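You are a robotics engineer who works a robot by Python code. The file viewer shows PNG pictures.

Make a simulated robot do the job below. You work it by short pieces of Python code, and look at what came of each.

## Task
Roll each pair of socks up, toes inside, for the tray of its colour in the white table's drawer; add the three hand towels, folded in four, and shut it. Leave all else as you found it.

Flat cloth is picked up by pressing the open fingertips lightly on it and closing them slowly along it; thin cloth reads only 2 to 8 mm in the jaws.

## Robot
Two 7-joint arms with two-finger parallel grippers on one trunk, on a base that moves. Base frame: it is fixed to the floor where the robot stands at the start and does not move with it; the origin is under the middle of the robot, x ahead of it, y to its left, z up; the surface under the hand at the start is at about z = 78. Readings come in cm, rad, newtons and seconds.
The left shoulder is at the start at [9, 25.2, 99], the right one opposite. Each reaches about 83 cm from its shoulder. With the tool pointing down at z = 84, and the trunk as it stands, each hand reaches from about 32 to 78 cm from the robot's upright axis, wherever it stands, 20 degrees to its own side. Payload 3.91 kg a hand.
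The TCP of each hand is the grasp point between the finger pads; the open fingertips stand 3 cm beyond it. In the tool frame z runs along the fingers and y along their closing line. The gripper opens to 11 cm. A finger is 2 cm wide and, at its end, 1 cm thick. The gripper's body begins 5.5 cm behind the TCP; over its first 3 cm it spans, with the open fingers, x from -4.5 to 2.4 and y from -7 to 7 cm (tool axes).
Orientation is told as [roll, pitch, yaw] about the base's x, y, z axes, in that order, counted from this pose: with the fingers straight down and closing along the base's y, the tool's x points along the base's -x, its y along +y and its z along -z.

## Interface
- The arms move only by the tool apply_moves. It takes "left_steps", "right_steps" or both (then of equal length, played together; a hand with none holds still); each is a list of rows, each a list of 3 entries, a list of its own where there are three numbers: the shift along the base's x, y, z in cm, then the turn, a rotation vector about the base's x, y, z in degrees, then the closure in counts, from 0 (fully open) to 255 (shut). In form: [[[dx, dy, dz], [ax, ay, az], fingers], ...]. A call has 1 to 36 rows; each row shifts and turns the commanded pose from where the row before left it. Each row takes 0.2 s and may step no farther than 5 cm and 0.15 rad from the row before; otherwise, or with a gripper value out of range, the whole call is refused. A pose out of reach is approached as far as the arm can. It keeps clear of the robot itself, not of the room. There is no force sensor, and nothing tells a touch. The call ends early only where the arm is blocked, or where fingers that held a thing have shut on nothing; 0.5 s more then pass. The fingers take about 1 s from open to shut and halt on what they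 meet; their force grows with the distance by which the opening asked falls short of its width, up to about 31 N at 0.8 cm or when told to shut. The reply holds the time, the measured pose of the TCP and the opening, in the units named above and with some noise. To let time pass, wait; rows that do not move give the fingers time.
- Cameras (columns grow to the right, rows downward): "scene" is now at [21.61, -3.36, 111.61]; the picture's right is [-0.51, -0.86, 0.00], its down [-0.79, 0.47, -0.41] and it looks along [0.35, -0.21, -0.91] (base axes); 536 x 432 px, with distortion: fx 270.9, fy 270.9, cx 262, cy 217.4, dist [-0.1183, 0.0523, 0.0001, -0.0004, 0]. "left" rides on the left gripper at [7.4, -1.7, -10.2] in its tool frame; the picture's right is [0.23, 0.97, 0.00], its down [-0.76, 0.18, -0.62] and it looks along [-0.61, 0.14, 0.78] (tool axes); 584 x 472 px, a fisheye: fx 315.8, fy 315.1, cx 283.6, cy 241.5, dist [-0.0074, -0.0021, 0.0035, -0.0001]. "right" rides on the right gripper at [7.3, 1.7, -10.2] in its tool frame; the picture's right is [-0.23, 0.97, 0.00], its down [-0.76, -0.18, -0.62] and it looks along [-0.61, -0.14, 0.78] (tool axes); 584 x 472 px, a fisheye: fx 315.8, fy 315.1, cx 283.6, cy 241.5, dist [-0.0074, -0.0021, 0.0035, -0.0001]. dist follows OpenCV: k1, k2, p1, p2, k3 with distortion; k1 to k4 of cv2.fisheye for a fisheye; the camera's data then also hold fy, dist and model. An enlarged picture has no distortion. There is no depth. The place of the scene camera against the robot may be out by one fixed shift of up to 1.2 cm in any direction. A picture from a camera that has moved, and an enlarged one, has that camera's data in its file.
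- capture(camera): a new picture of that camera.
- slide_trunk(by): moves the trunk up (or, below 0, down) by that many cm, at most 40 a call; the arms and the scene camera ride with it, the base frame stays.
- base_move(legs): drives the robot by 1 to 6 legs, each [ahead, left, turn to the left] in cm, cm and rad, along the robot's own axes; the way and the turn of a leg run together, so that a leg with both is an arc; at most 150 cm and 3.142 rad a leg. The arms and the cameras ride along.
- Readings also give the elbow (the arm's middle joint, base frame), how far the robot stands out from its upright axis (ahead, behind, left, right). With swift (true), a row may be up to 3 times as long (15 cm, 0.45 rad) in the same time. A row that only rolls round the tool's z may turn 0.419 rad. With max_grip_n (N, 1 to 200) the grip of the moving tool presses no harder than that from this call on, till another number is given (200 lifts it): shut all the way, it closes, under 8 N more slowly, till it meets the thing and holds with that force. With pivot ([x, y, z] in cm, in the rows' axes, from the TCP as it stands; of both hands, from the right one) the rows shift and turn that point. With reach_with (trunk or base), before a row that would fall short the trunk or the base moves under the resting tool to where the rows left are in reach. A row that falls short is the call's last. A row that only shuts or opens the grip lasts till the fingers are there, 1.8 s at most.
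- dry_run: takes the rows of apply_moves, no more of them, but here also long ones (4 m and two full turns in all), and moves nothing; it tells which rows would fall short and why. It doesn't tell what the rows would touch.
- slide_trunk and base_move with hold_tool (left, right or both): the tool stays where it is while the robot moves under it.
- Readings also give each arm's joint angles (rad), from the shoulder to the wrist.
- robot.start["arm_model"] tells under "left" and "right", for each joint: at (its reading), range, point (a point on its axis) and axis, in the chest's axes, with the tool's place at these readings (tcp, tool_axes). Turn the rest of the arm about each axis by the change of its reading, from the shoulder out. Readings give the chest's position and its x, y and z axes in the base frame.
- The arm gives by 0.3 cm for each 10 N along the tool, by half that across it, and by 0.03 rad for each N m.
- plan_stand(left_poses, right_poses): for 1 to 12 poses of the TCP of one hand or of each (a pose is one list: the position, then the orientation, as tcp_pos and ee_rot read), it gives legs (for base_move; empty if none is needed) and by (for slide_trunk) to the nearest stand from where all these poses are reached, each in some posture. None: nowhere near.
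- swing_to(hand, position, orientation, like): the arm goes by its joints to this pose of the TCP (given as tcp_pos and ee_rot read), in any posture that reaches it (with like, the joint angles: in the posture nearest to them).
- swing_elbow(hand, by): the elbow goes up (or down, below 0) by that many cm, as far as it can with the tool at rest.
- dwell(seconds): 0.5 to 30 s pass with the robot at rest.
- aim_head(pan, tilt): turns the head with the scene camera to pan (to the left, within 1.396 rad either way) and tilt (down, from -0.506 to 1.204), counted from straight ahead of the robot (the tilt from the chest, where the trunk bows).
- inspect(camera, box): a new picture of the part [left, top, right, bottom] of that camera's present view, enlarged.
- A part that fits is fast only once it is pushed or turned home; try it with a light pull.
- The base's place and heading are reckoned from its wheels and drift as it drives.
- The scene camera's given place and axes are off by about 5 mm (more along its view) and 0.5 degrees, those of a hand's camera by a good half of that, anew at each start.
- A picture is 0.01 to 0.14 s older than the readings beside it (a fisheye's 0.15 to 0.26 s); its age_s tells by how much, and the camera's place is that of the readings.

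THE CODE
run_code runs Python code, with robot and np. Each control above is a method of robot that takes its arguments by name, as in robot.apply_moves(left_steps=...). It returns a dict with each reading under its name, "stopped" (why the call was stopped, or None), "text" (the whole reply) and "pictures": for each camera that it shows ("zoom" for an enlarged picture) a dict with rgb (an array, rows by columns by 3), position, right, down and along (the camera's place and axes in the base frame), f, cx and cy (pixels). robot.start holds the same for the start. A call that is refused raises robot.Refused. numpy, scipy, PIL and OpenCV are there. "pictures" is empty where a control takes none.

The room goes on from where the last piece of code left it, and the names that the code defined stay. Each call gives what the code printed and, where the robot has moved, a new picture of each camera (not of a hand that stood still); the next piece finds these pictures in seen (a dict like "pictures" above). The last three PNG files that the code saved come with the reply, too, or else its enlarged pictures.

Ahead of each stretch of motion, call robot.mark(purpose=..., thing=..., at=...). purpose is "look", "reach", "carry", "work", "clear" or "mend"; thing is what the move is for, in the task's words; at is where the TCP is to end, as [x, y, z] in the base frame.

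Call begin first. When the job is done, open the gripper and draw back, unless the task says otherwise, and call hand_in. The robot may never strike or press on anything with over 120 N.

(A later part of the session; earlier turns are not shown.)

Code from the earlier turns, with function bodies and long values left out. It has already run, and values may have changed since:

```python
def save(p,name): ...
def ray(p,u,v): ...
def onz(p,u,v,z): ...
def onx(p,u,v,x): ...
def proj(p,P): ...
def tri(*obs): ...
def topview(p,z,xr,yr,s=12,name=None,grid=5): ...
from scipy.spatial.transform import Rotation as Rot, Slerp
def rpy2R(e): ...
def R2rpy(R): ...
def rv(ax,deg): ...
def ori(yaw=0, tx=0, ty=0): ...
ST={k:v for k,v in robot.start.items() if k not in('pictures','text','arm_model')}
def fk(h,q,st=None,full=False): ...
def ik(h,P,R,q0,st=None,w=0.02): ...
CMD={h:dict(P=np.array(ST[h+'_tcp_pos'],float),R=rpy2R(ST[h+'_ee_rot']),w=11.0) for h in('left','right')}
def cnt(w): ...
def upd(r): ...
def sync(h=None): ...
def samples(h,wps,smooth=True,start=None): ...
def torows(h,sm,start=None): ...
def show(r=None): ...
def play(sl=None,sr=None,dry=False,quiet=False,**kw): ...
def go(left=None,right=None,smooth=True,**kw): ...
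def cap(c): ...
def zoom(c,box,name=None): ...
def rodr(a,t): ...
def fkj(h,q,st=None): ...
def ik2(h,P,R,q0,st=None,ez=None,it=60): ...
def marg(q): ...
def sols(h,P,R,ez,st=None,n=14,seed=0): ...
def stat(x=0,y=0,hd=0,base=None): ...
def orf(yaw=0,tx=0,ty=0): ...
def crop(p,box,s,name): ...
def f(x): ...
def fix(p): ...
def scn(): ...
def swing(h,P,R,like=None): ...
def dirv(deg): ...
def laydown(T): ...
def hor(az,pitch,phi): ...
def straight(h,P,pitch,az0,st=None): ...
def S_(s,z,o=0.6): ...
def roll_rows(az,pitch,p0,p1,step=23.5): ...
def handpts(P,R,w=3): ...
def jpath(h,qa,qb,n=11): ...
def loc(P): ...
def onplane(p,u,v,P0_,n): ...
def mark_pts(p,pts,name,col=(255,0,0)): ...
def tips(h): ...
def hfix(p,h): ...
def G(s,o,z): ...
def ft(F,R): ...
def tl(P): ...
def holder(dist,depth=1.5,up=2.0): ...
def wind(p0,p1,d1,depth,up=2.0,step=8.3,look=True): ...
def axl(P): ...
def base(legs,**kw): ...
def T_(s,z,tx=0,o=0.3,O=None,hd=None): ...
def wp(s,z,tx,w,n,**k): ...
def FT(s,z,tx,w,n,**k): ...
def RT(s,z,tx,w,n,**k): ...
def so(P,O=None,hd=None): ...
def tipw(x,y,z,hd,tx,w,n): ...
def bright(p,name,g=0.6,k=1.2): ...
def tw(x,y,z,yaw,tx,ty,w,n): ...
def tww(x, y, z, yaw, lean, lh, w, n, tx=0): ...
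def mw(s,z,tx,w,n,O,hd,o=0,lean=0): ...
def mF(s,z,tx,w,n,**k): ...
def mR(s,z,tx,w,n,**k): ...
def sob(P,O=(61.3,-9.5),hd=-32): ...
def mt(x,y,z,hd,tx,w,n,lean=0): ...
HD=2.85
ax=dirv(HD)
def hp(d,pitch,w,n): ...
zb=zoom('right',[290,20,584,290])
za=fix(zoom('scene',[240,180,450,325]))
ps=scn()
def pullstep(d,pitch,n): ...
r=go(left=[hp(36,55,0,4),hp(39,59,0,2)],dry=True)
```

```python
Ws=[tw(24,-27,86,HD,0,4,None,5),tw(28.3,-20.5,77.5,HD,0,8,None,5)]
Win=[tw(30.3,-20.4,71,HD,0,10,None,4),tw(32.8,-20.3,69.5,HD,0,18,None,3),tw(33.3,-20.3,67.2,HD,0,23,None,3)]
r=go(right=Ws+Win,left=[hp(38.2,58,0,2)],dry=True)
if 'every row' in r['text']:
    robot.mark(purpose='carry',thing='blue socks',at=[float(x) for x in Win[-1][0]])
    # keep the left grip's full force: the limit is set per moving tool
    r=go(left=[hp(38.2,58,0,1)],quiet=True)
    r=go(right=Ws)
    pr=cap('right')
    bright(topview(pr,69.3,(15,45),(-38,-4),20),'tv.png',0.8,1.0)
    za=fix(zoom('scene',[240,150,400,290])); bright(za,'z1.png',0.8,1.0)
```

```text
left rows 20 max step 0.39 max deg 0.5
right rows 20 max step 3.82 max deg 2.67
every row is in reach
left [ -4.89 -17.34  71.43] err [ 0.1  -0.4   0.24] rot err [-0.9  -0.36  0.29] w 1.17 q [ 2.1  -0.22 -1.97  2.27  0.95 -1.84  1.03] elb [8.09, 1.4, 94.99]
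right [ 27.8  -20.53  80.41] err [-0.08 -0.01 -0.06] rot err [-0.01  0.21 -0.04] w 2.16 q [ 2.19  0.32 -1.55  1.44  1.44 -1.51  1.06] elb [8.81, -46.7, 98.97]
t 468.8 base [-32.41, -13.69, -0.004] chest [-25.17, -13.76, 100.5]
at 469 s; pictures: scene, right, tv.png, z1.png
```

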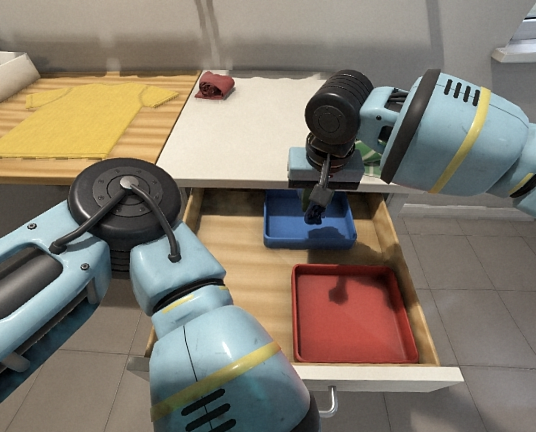

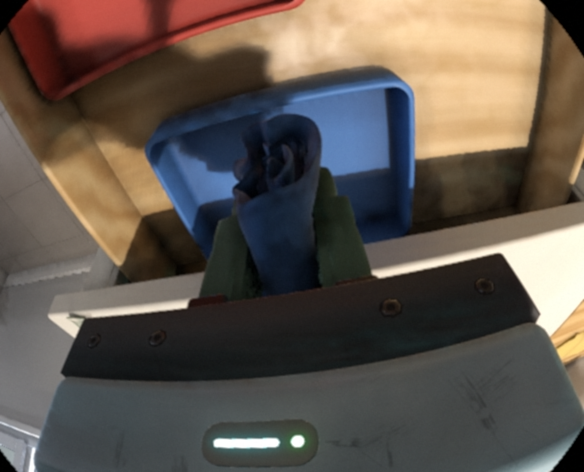

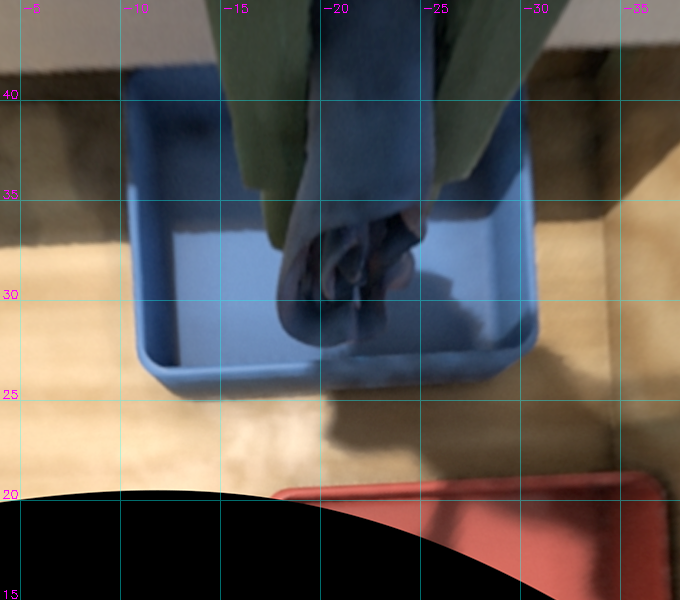

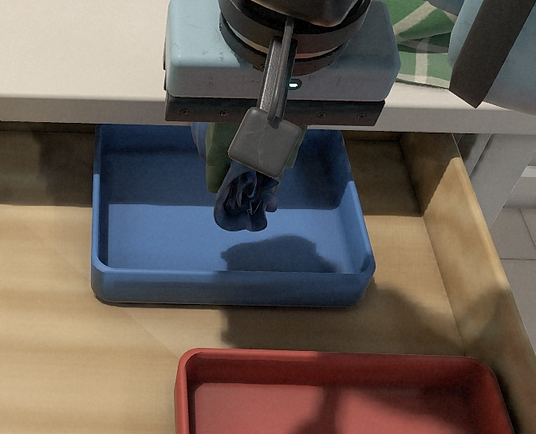

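```python
print(onz(pr,400,264,78.15),onz(pr,160,310,78.15),onz(pr,578,226,78.15))
Win=[tw(29.8,-20.6,71,HD,0,10,None,4),tw(32.2,-20.5,69.3,HD,0,17,None,3),tw(32.7,-20.5,67.0,HD,0,21,None,3)]
r=go(right=Win)
za=fix(zoom('scene',[250,170,380,280])); bright(za,'z1.png',0.8,1.0)
```

```text
[ 34.27 -14.4   78.15] [ 35.98 -30.88  78.15] [33.86  1.05 78.15]
left [ -4.89 -17.34  71.43] err [ 0.1  -0.4   0.24] rot err [-0.9  -0.36  0.29] w 1.17 q [ 2.1  -0.22 -1.97  2.27  0.95 -1.83  1.03] elb [8.09, 1.4, 94.99]
right [ 31.45 -20.54  69.83] err [-0.18  0.01  0.03] rot err [ 0.1   0.09 -0.12] w 2.16 q [ 2.03  0.31 -1.67  1.39  1.1  -1.22  1.14] elb [8.29, -46.41, 93.39]
t 471.3 base [-32.41, -13.69, -0.004] chest [-25.18, -13.75, 100.54]
at 471 s; pictures: scene, right, z1.png
```

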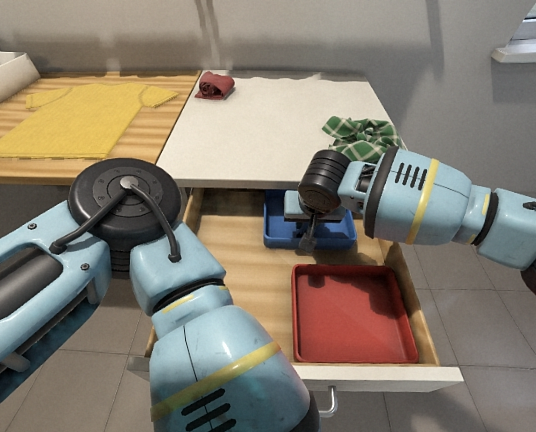

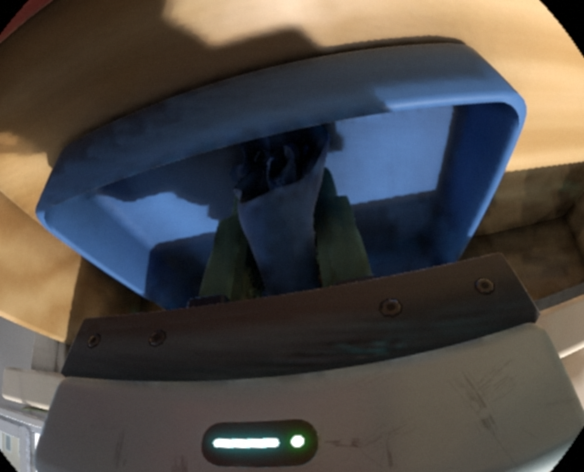

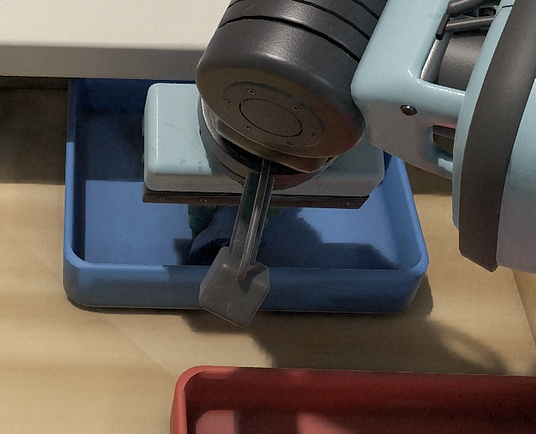

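```python
W=[tw(32.6,-20.5,66.3,HD,0,20,2.6,2),tw(32.6,-20.5,66.1,HD,0,20,6.0,3),tw(32.5,-20.5,66.4,HD,0,20,9.5,3),tw(30.8,-20.5,70.5,HD,0,18,9.5,3),tw(27,-21.5,78.5,HD,0,14,9.5,4)]
robot.mark(purpose='clear',thing='blue socks',at=[float(x) for x in W[-1][0]])
r=go(right=W,max_grip_n=200)
zb=zoom('right',[150,60,420,300]); bright(zb,'z2.png',0.6,1.3)
za=fix(zoom('scene',[255,175,365,265])); bright(za,'z1.png',0.6,1.2)
```

```text
left [ -4.89 -17.34  71.43] err [ 0.1  -0.4   0.24] rot err [-1.02 -0.25  0.29] w 1.17 q [ 2.1  -0.22 -1.96  2.27  0.95 -1.83  1.03] elb [8.09, 1.41, 94.89]
right [ 26.18 -21.47  81.41] err [-0.1   0.07 -0.  ] rot err [ 0.11 -0.03 -0.01] w 9.54 q [ 2.21  0.41 -1.57  1.62  1.36 -1.48  1.18] elb [7.99, -49.38, 99.59]
t 475.5 base [-32.41, -13.69, -0.004] chest [-25.16, -13.75, 100.46]
at 475 s; pictures: scene, right, z2.png, z1.png
```

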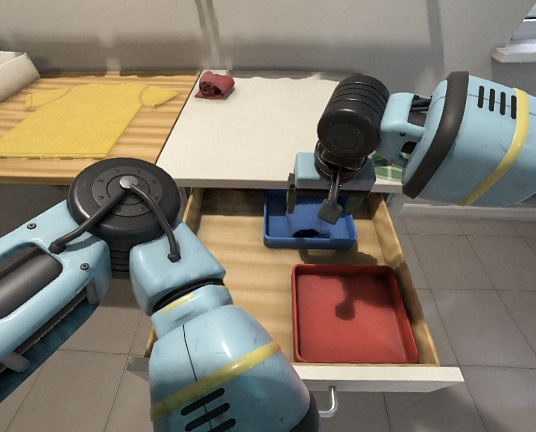

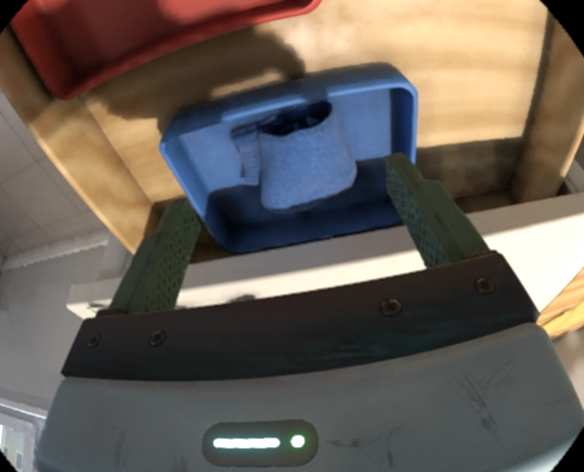

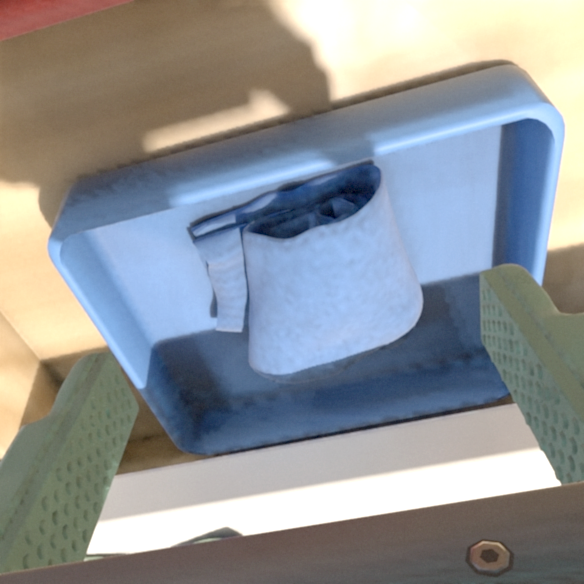

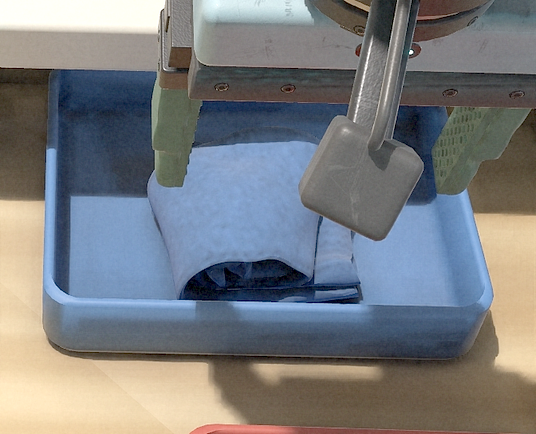

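```python
print('front fold near',tri((za,314,278),(zb,245,228)))
print('cuff near',tri((za,360,292),(zb,191,232)))
print('top near',tri((za,262,260),(zb,297,238)))
for nm,(u,v),z in [('nose near',(381,170),66.5),('nose far',(424,305),66.8),('front far',(252,368),68),('cuff far',(217,328),65.8)]: print(nm,onz(zb,u,v,z).round(1))
```

```text
front fold near (array([ 28.25, -22.84,  70.36]), [0.09, 0.09])
cuff near (array([ 29.25, -25.33,  68.29]), [0.04, 0.04])
top near (array([ 29.91, -20.89,  69.21]), [0.06, 0.06])
nose near [ 29.2 -17.   66.5]
nose far [ 36.7 -15.1  66.8]
front far [ 38.  -24.7  68. ]
cuff far [ 36.7 -26.3  65.8]
at 475 s; pictures: none, as the robot has not moved
```

```python
W=[tw(30.5,-18.5,72,HD,0,18,1.0,5),tw(32.4,-18.3,68.6,HD,0,20,1.0,3),tw(32.5,-19.2,67.6,HD,0,20,1.0,2),tw(32.6,-23.8,67.5,HD,0,20,1.0,5),tw(31.6,-24.2,70.5,HD,0,19,1.0,2),tw(26,-25,79,HD,0,14,4,4)]
robot.mark(purpose='work',thing='blue socks',at=[float(x) for x in W[3][0]])
r=go(right=W)
zb=zoom('right',[200,40,470,280]); bright(zb,'z2.png',0.7,1.1)
za=fix(zoom('scene',[255,175,365,265])); bright(za,'z1.png',0.6,1.2)
```

```text
left [ -4.89 -17.34  71.43] err [ 0.1  -0.4   0.24] rot err [-1.02 -0.25  0.29] w 1.17 q [ 2.1  -0.22 -1.97  2.27  0.95 -1.83  1.03] elb [8.1, 1.41, 95.0]
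right [ 25.21 -25.03  81.98] err [-0.07  0.01  0.07] rot err [ 0.12 -0.09  0.1 ] w 4.03 q [ 2.22  0.51 -1.57  1.72  1.36 -1.48  1.16] elb [6.71, -52.79, 100.0]
t 480.2 base [-32.41, -13.69, -0.004] chest [-25.17, -13.75, 100.53]
at 480 s; pictures: scene, right, z2.png, z1.png
```

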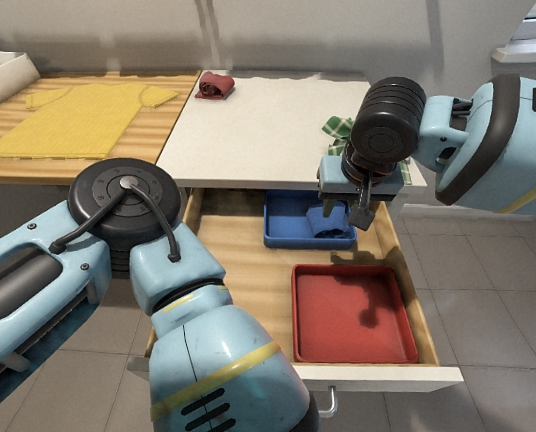

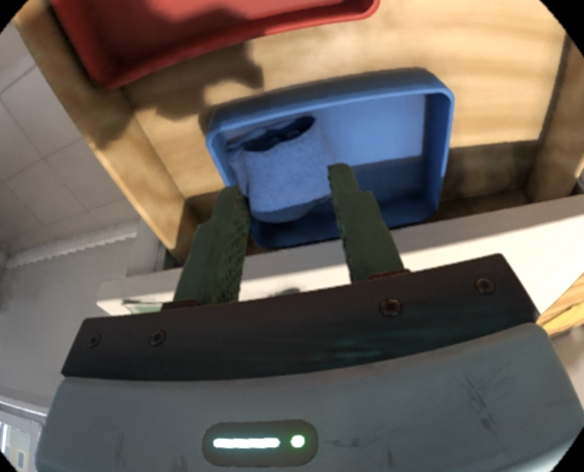

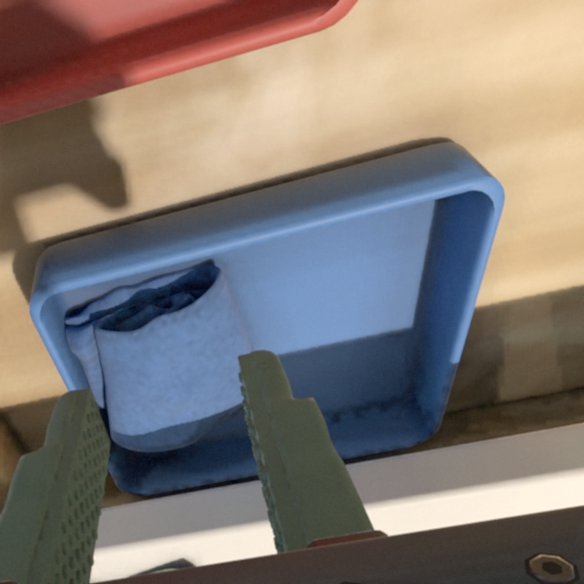

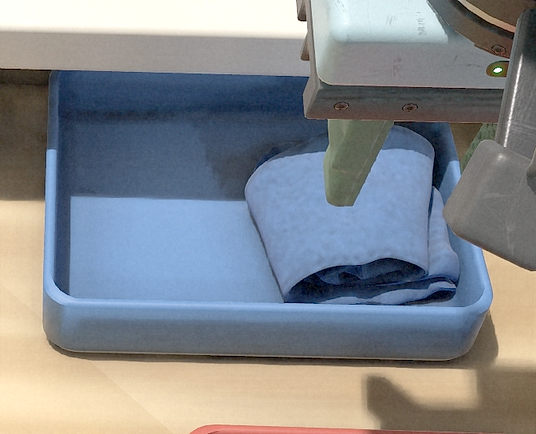

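```python
def hp2(d,pitch,w,n,dy=0):
    P,R,w,n=hp(d,pitch,w,n); return (P+dy*dirv(HD+90),R,w,n)
WL=[hp2(36,56,0,2,-0.2),hp2(14,48,0,10,-0.1),hp2(12,48,0,2,-0.1)]
WR=[([17,-40,94],ori(-5,0,0),4,8)]
r=go(left=WL,right=WR,dry=True)
if 'every row' in r['text']:
    robot.mark(purpose='work',thing='drawer',at=[float(x) for x in WL[-1][0]])
    r=go(left=WL,right=WR)
```

```text
left rows 14 max step 2.61 max deg 1.0
right rows 14 max step 2.62 max deg 2.01
every row is in reach
left [ 20.27 -15.75  71.19] err [-0.71 -0.01  0.15] rot err [-0.09  0.51  0.58] w 1.17 q [ 2.26  0.06 -2.06  1.81  0.79 -1.36  0.51] elb [9.99, 10.59, 100.01]
right [ 17.   -39.98  94.07] err [0.   0.02 0.07] rot err [-0.17  0.02 -0.04] w 4.03 q [ 2.42  0.9  -1.44  1.86  1.79 -1.82  1.08] elb [-1.41, -63.18, 104.89]
t 483.8 base [-32.41, -13.69, -0.004] chest [-25.31, -13.68, 100.59]
at 484 s; pictures: scene, right, left
```

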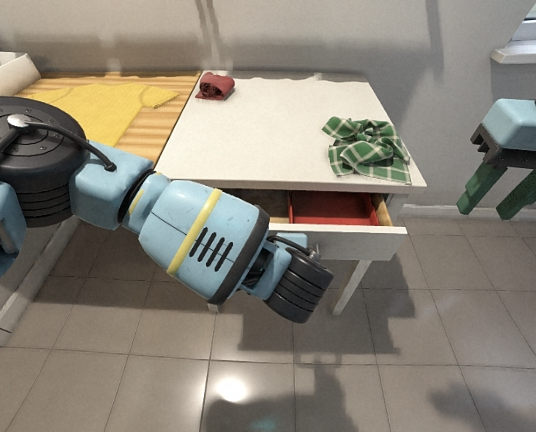

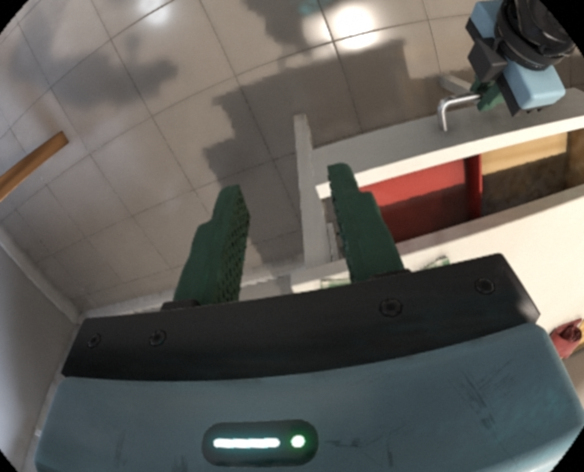

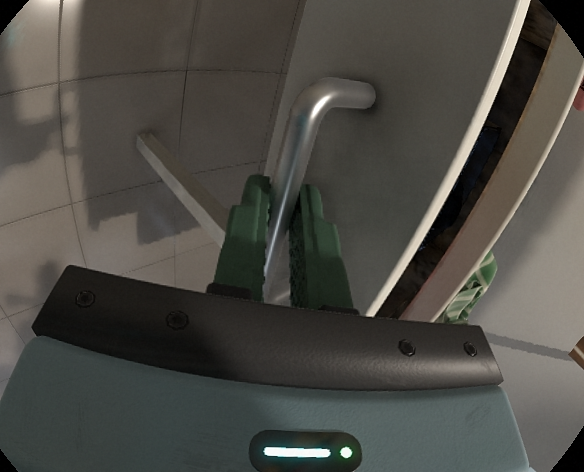

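```python
P0,R0h,_,_=hp2(12.7,48,0,1,-0.1)
WL=[(P0,R0h,2.8,3),(P0-6*R0h[:,2],R0h,3.0,3),([14,-6,88],Slerp([0,1],Rot.from_matrix([R0h,ori(-40)]))(0.6).as_matrix(),3.5,5),([13,2,95],ori(-40),3.5,4)]
r=go(left=WL,dry=True)
if 'every row' in r['text']:
    robot.mark(purpose='clear',thing='drawer',at=[13,2,95])
    r=go(left=WL)
    robot.mark(purpose='reach',thing='green hand towel',at=[49,-42,94])
    r=base([[32.5,-3,0.004]])
    ps=scn(); pr=cap('right')
    za=fix(zoom('scene',[310,190,490,370])); bright(za,'z1.png',0.8,1.1)
    bright(topview(pr,79,(30,66),(-50,-16),20),'tv.png',0.8,1.1)
```

```text
left rows 15 max step 3.78 max deg 7.48
every row is in reach
left [12.93  1.97 95.06] err [-0.07 -0.03  0.06] rot err [-0.15 -0.18 -0.22] w 3.44 q [ 2.54  0.7  -1.51  1.98  1.92 -1.72  0.61] elb [2.51, 30.49, 108.5]
right [ 17.15 -40.02  93.96] err [ 0.15 -0.02 -0.04] rot err [-0.17  0.02 -0.04] w 4.03 q [ 2.42  0.9  -1.44  1.86  1.8  -1.82  1.08] elb [-1.4, -63.19, 104.8]
t 487.3 base [-32.41, -13.69, -0.004] chest [-25.17, -13.71, 100.52]
base None [-0.67, -16.91, -0.007] [55.0, 32.0, 51.0, 56.0]
at 490 s; pictures: scene, right, left, z1.png, tv.png
```

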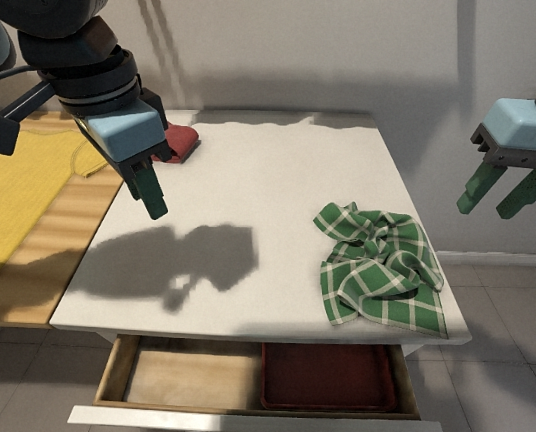

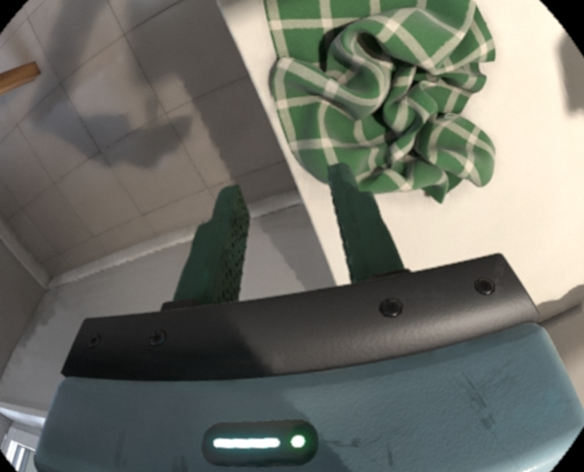

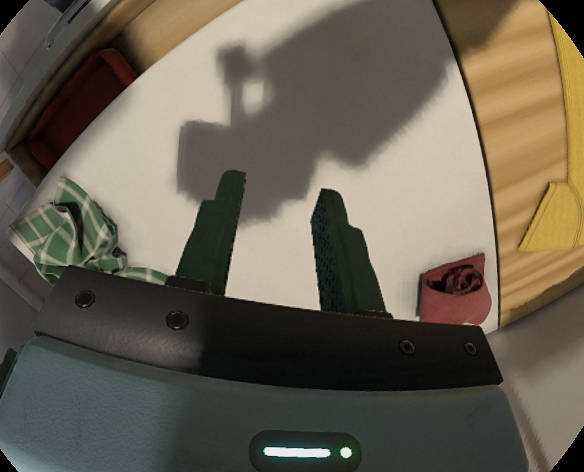

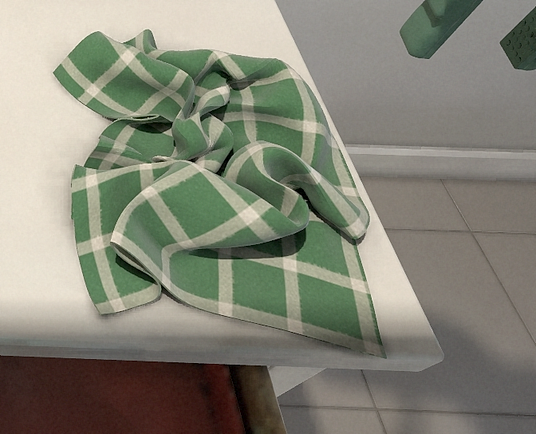

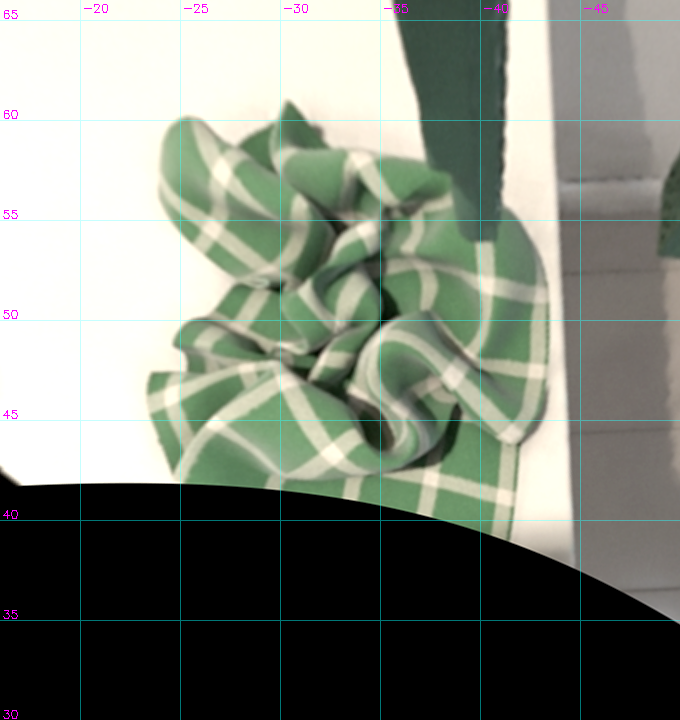

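```python
zb=fix(zoom('scene',[312,255,402,335])); bright(zb,'z1.png',0.8,1.1)
zc=fix(zoom('scene',[375,270,465,345])); bright(zc,'z2.png',0.8,1.1)
zl=hfix(zoom('left',[0,165,130,295]),'left'); bright(zl,'z3.png',0.7,1.2)
print(onz(za,107,317,78.3),onz(za,387,357,78.3),onz(za,443,362,78.15))
```

```text
[ 37.6  -25.84  78.3 ] [ 36.88 -41.32  78.3 ] [ 36.96 -44.45  78.15]
at 490 s; pictures: z1.png, z2.png, z3.png
```

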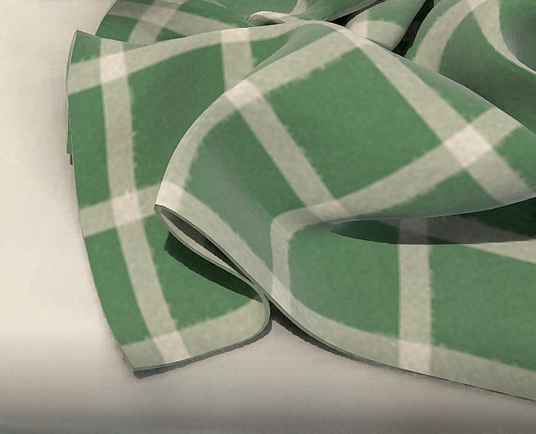

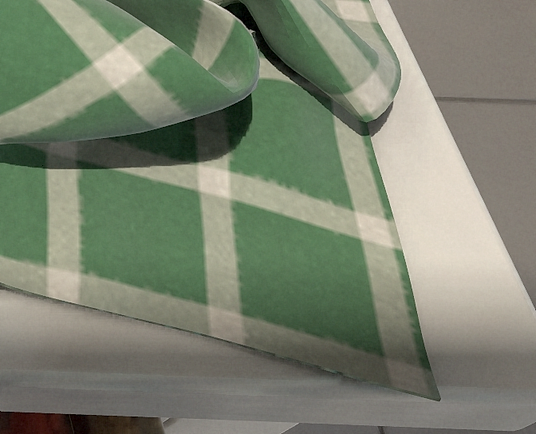

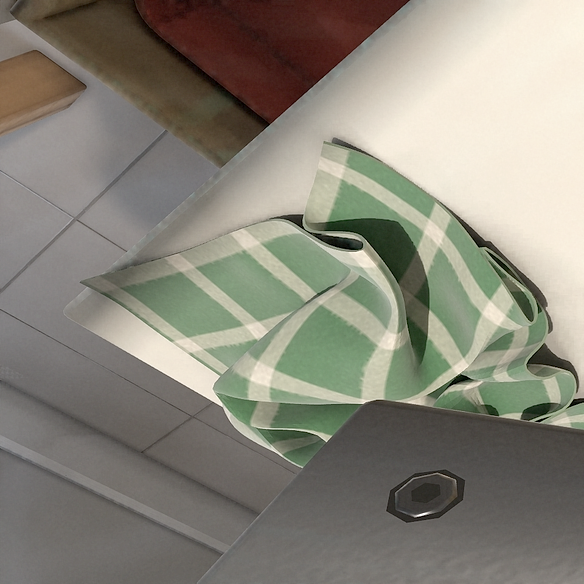

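```python
def hw(h,x,y,z,pitch,w,n,yaw=0,lean=0):
    """fingertip pose; jaws close along heading yaw; pitch = fingers ahead of straight down; cameras outward; lean: wrist outward"""
    sgn=1 if h=='left' else -1
    R=rv([0,0,1],yaw)@rv([0,1,0],-pitch)@rv([1,0,0],-sgn*lean)@ori(-90*sgn)
    return (ft([x,y,z],R),R,w,n)
print(hw('left',0,0,0,30,0,1,0,10)[1][:,2],hw('left',0,0,0,30,0,1)[1][:,0],hw('right',0,0,0,30,0,1,0,10)[1][:,2],hw('right',0,0,0,30,0,1)[1][:,0])
WL=[hw('left',39,-26,86,0,2.8,13,15,5)]
WR=[hw('right',38.8,-40.2,86,0,2.4,13,-6,5)]
r=go(left=WL+[hw('left',38.9,-26.8,78.2,0,2.8,4,15,3)],right=WR+[hw('right',38.7,-39.9,78,0,2.4,4,-6,3)],dry=True)
```

```text
[ 0.49 -0.17 -0.85] [-0.  1. -0.] [ 0.49  0.17 -0.85] [-0. -1. -0.]
left rows 17 max step 3.17 max deg 2.7
right rows 17 max step 2.45 max deg 6.86
every row is in reach
at 490 s; pictures: scene
```

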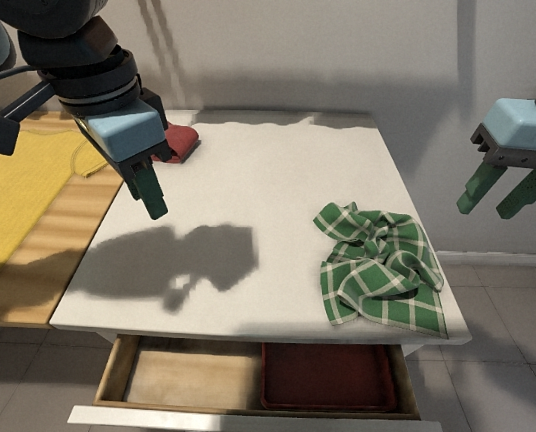

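```python
robot.mark(purpose='reach',thing='green hand towel',at=[38.9,-26.8,81.2])
r=go(left=WL,right=WR)
pl=hfix(cap('left'),'left'); pr=cap('right')
bright(topview(pl,78.3,(32,48),(-36,-18),36,grid=2),'t1.png',0.8,1.1)
bright(topview(pr,78.3,(32,48),(-48,-30),36,grid=2),'t2.png',0.8,1.1)
```

```text
left [ 38.8  -25.78  88.97] err [-0.13 -0.03 -0.02] rot err [-0.    0.29  0.38] w 2.83 q [ 2.4   0.04 -1.51  1.77  1.75 -1.52  0.44] elb [40.88, 6.61, 106.4]
right [ 38.53 -40.4   89.1 ] err [-0.24  0.06  0.11] rot err [0.22 0.09 0.12] w 2.47 q [ 2.24  1.06 -1.31  2.31  1.81 -1.69 -0.2 ] elb [26.68, -69.81, 101.01]
t 493.5 base [-0.64, -16.92, -0.007] chest [6.5, -16.91, 100.62]
at 494 s; pictures: scene, right, left, t1.png, t2.png
```

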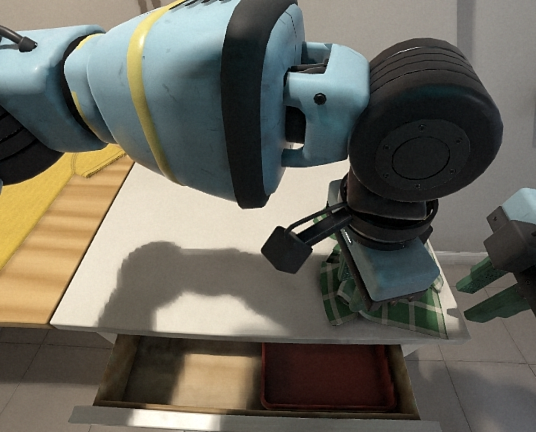

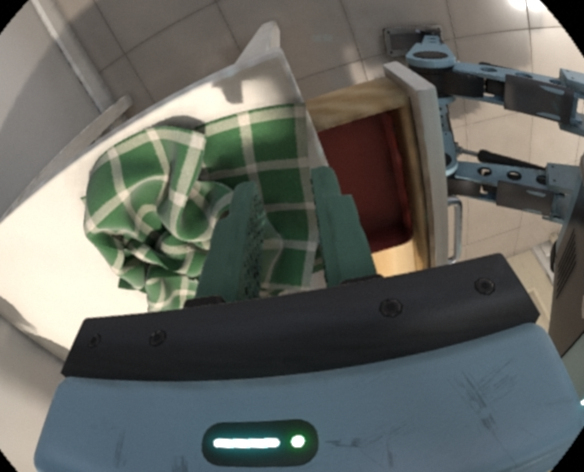

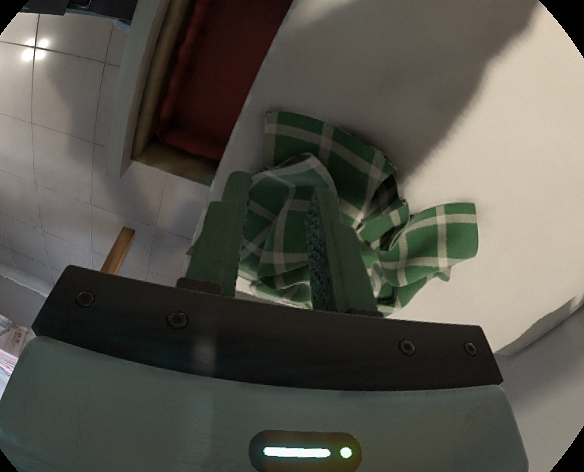

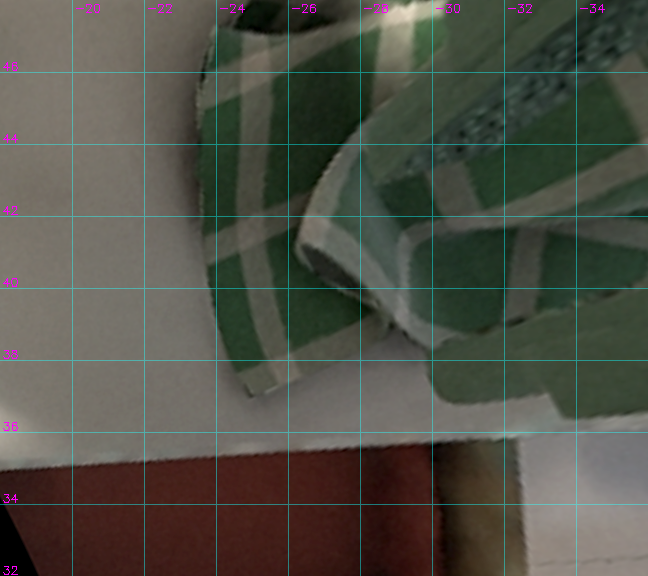

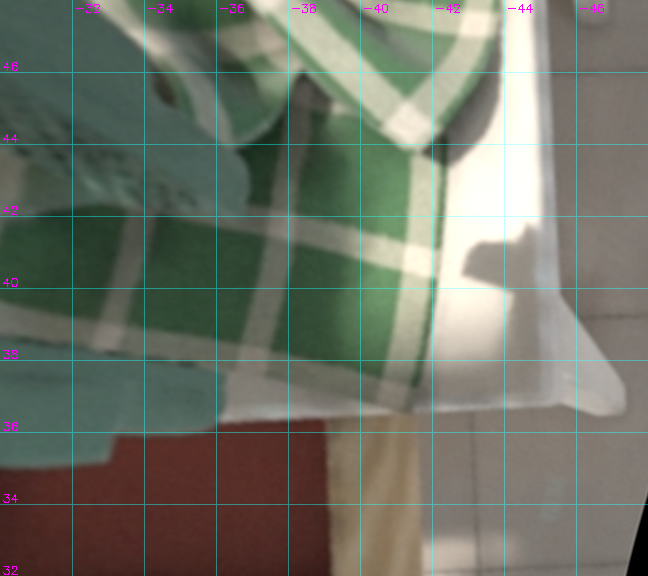

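```python
WL=[hw('left',38.4,-25.9,80.5,0,2.8,3,20,1),hw('left',38.4,-25.9,77.95,0,2.8,4,20,0)]
WR=[hw('right',38.6,-40.4,80.5,0,2.4,3,-10,1),hw('right',38.6,-40.4,77.9,0,2.4,4,-10,0)]
r=go(left=WL,right=WR,dry=True)
if 'every row' in r['text']:
    r=go(left=WL,right=WR)
    zl=zoom('left',[190,70,390,270]); bright(zl,'z1.png',0.7,1.1)
    zb=zoom('right',[190,70,390,270]); bright(zb,'z2.png',0.7,1.1)
```

```text
left rows 7 max step 2.26 max deg 2.13
right rows 7 max step 2.24 max deg 1.89
every row is in reach
left [ 38.28 -25.95  81.15] err [-0.12 -0.05  0.2 ] rot err [ 0.25 -0.03  0.16] w 2.83 q [ 2.32 -0.02 -1.65  1.75  1.68 -1.47  0.55] elb [41.31, 4.6, 103.01]
right [ 38.28 -40.34  80.97] err [-0.32  0.06  0.07] rot err [ 0.36 -0.24 -0.07] w 2.47 q [ 2.13  1.03 -1.46  2.35  1.57 -1.62 -0.08] elb [27.49, -69.3, 98.11]
t 495.3 base [-0.64, -16.91, -0.007] chest [6.51, -16.91, 100.46]
at 495 s; pictures: scene, right, left, z1.png, z2.png
```

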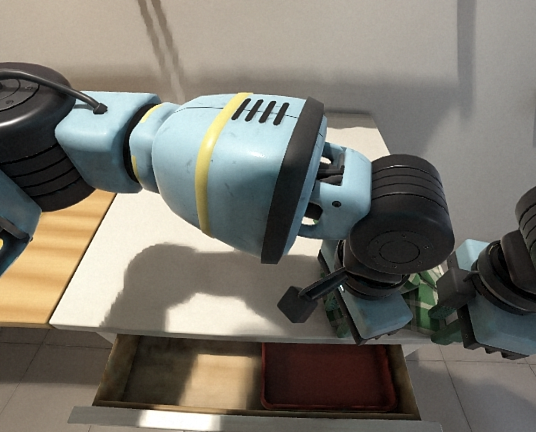

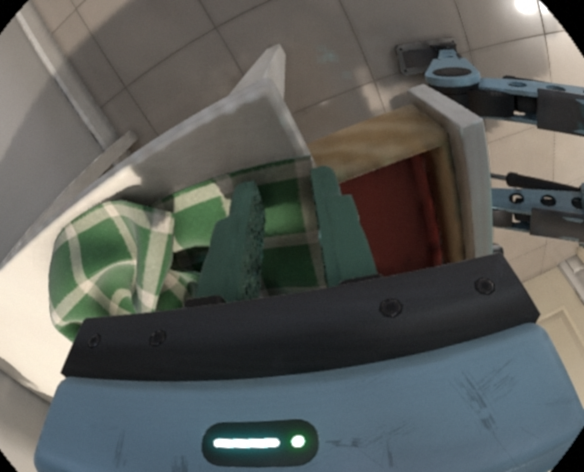

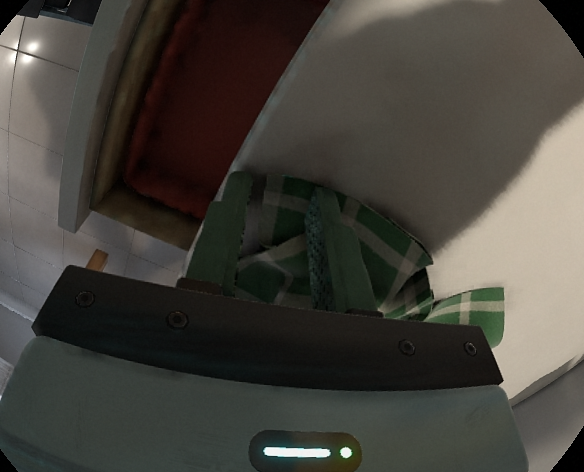

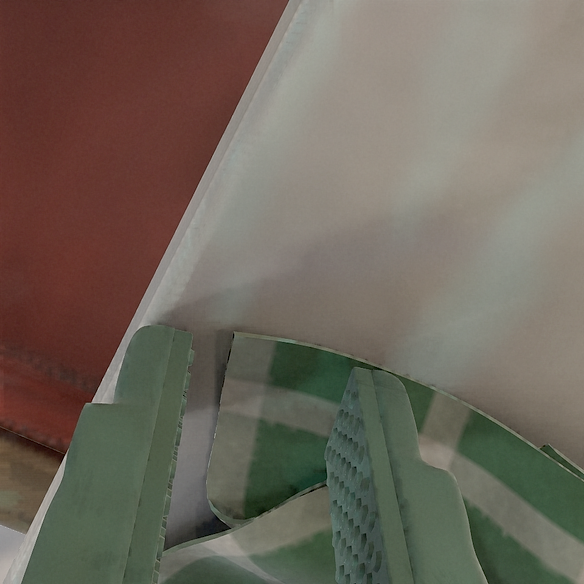

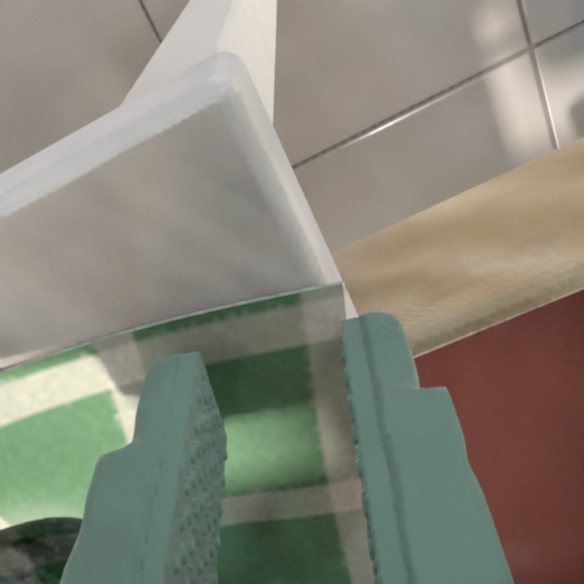

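```python
def cl(h,c,yaw,w0,w,z,n,wc=None):
    p=np.array([c[0],c[1],0])+(w0-w)/2*dirv(yaw); return hw(h,p[0],p[1],z,0,w if wc is None else wc,n,yaw,0)
WL=[cl('left',(38.4,-25.9),20,2.8,2.8,77.97,1),cl('left',(38.4,-25.9),20,2.8,1.3,78.0,3),cl('left',(38.4,-25.9),20,2.8,0.3,78.0,4,0)]
WR=[cl('right',(38.65,-40.4),-10,2.4,2.4,77.75,1),cl('right',(38.65,-40.4),-10,2.4,1.3,77.75,3),cl('right',(38.65,-40.4),-10,2.4,0.3,77.78,4,0)]
r=go(left=WL,right=WR)
zl=zoom('left',[190,70,390,270]); bright(zl,'z1.png',0.7,1.1)
zb=zoom('right',[190,70,390,270]); bright(zb,'z2.png',0.7,1.1)
```

```text
left [ 39.33 -25.56  81.25] err [-0.24 -0.09  0.25] rot err [0.   0.   0.04] w 0.61 q [ 2.32 -0.   -1.65  1.74  1.67 -1.48  0.51] elb [41.29, 5.08, 102.9]
right [ 39.33 -40.54  80.91] err [-0.35  0.04  0.13] rot err [ 0.19  0.08 -0.01] w 0.0 q [ 2.12  1.03 -1.46  2.31  1.57 -1.63 -0.12] elb [27.72, -69.08, 98.0]
t 497.1 base [-0.64, -16.92, -0.007] chest [6.49, -16.9, 100.46]
at 497 s; pictures: scene, right, left, z1.png, z2.png
```

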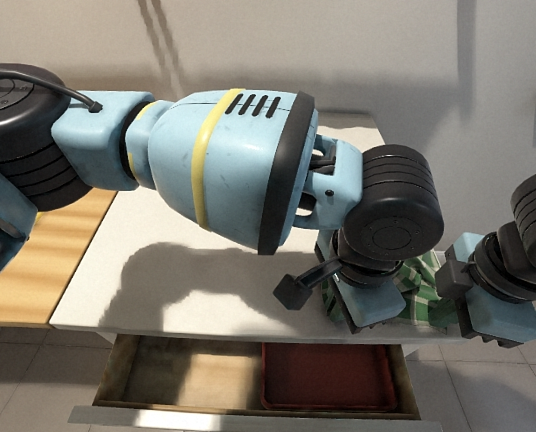

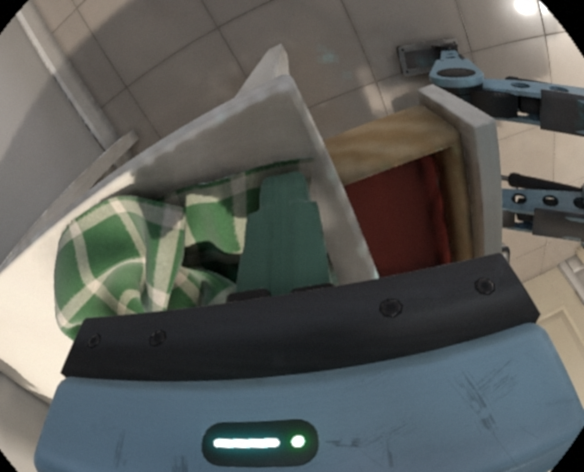

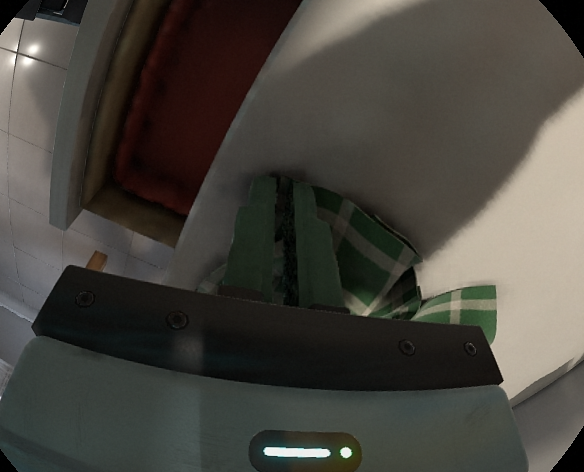

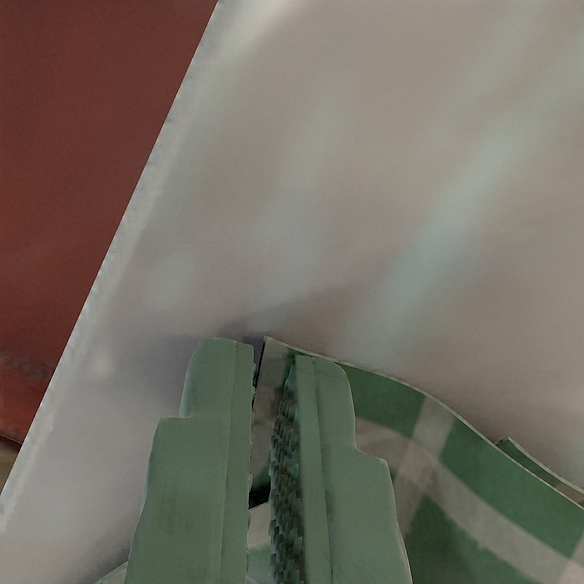

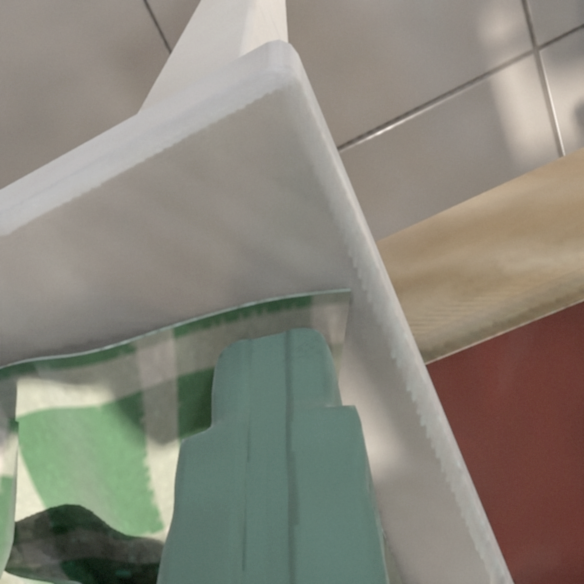

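```python
zl=zoom('left',[240,160,340,310]); bright(zl,'z1.png',0.55,1.4)
za=fix(zoom('scene',[300,250,460,350])); bright(za,'z2.png',0.6,1.3)
pr=cap('right')
bright(topview(pr,78.3,(32,48),(-48,-30),36,grid=2),'t2.png',0.8,1.1)
```

```text
at 497 s; pictures: z1.png, z2.png, t2.png
```

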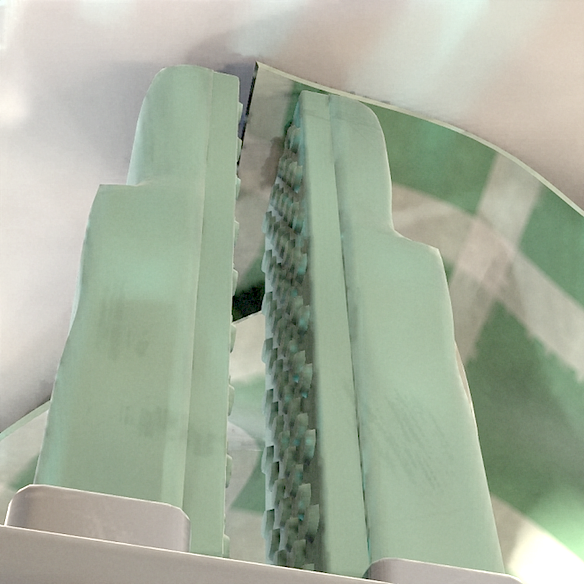

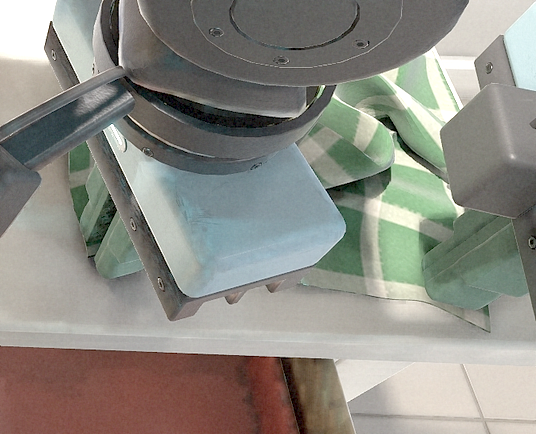

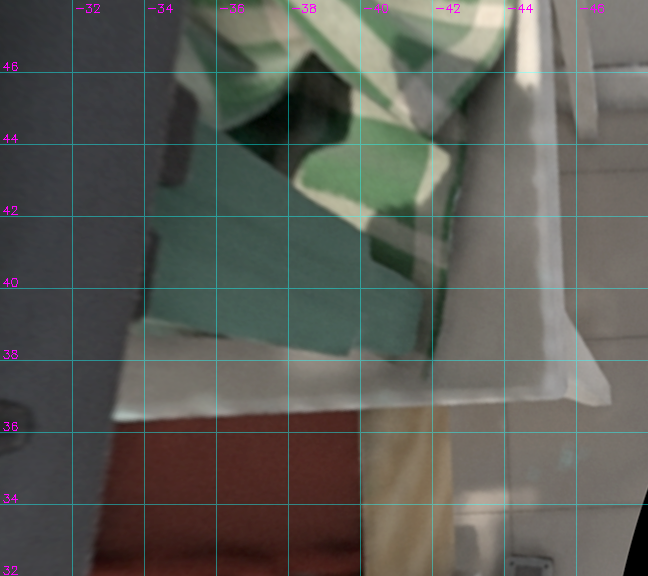

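```python
cL=(41.55,-24.95); yL=12; cR=(41.15,-40.8); yR=-6
WL=[hw('left',39.6,-25.4,79.0,0,0.8,1,18),hw('left',*cL,79.2,0,4.4,4,yL),hw('left',*cL,77.95,0,4.4,3,yL)]
WR=[hw('right',39.7,-40.6,78.8,0,0.5,1,-9),hw('right',*cR,79.0,0,4.3,4,yR),hw('right',*cR,77.62,0,4.3,3,yR)]
robot.mark(purpose='mend',thing='green hand towel',at=[41.5,-25,81])
r=go(left=WL,right=WR)
zl=zoom('left',[170,70,410,310]); bright(zl,'z1.png',0.6,1.2)
zb=zoom('right',[170,70,410,310]); bright(zb,'z2.png',0.7,1.1)
```

```text
left [ 41.43 -24.94  81.3 ] err [-0.12  0.01  0.35] rot err [-0.04 -0.36  0.31] w 4.39 q [ 2.32  0.02 -1.65  1.69  1.67 -1.48  0.31] elb [41.4, 5.79, 102.8]
right [ 40.87 -40.75  80.93] err [-0.28  0.05  0.31] rot err [ 0.26 -0.31  0.11] w 4.3 q [ 2.13  1.01 -1.46  2.26  1.57 -1.62 -0.23] elb [28.0, -68.92, 98.1]
t 499.2 base [-0.64, -16.91, -0.007] chest [6.5, -16.89, 100.42]
at 499 s; pictures: scene, right, left, z1.png, z2.png
```

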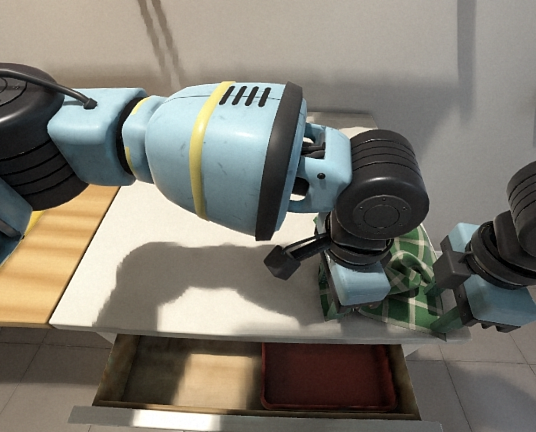

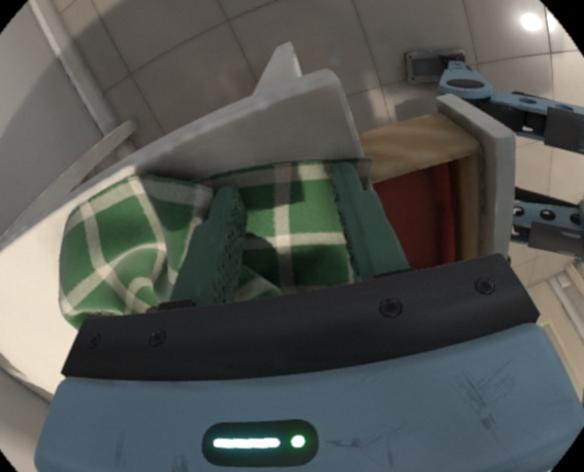

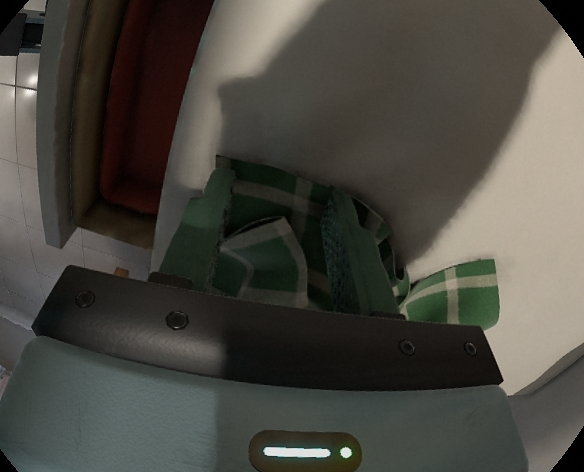

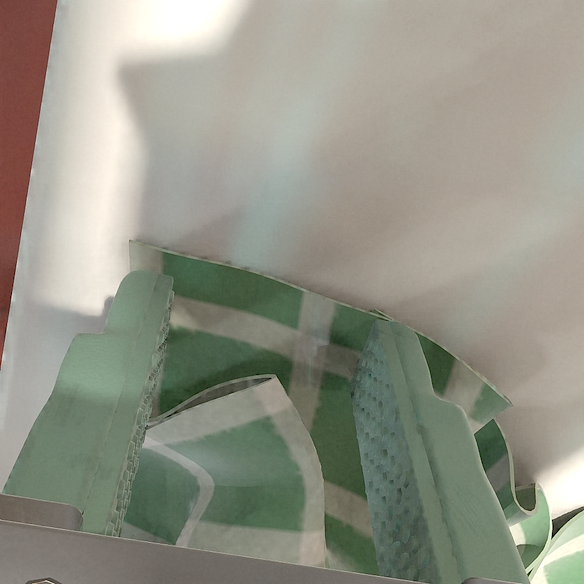

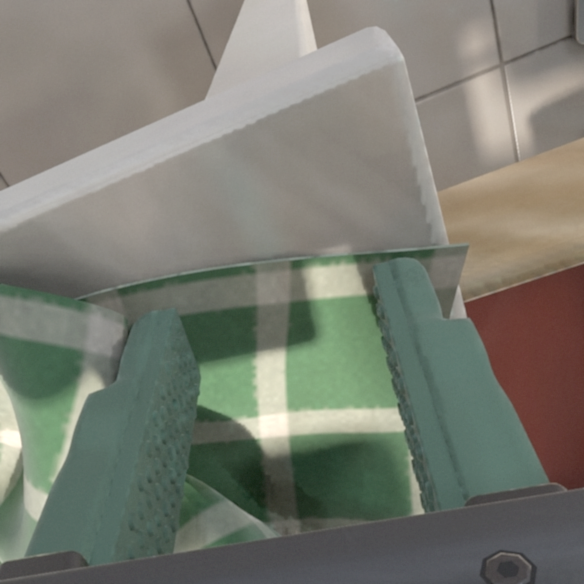

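```python
WL=[hw('left',cL[0]+0.2,cL[1]+0.05,78.02,0,2.2,5,yL),hw('left',cL[0]+0.4,cL[1]+0.1,78.05,0,0,5,yL)]
WR=[hw('right',cR[0]+0.2,cR[1],77.68,0,2.2,5,yR),hw('right',cR[0]+0.4,cR[1],77.7,0,0,5,yR)]
r=go(left=WL,right=WR)
zl=zoom('left',[190,70,390,270]); bright(zl,'z1.png',0.6,1.2)
zb=zoom('right',[190,70,390,270]); bright(zb,'z2.png',0.7,1.1)
```

```text
left [ 41.84 -24.86  81.32] err [-0.11 -0.01  0.27] rot err [-0.11 -0.02  0.31] w 0.16 q [ 2.31  0.02 -1.65  1.68  1.67 -1.48  0.3 ] elb [41.39, 5.89, 102.72]
right [ 41.26 -40.71  80.93] err [-0.29  0.09  0.23] rot err [ 0.21 -0.19  0.11] w 0.23 q [ 2.13  1.   -1.46  2.24  1.57 -1.63 -0.24] elb [28.3, -68.7, 97.99]
t 503.0 base [-0.64, -16.92, -0.007] chest [6.5, -16.9, 100.41]
at 503 s; pictures: scene, right, left, z1.png, z2.png
```

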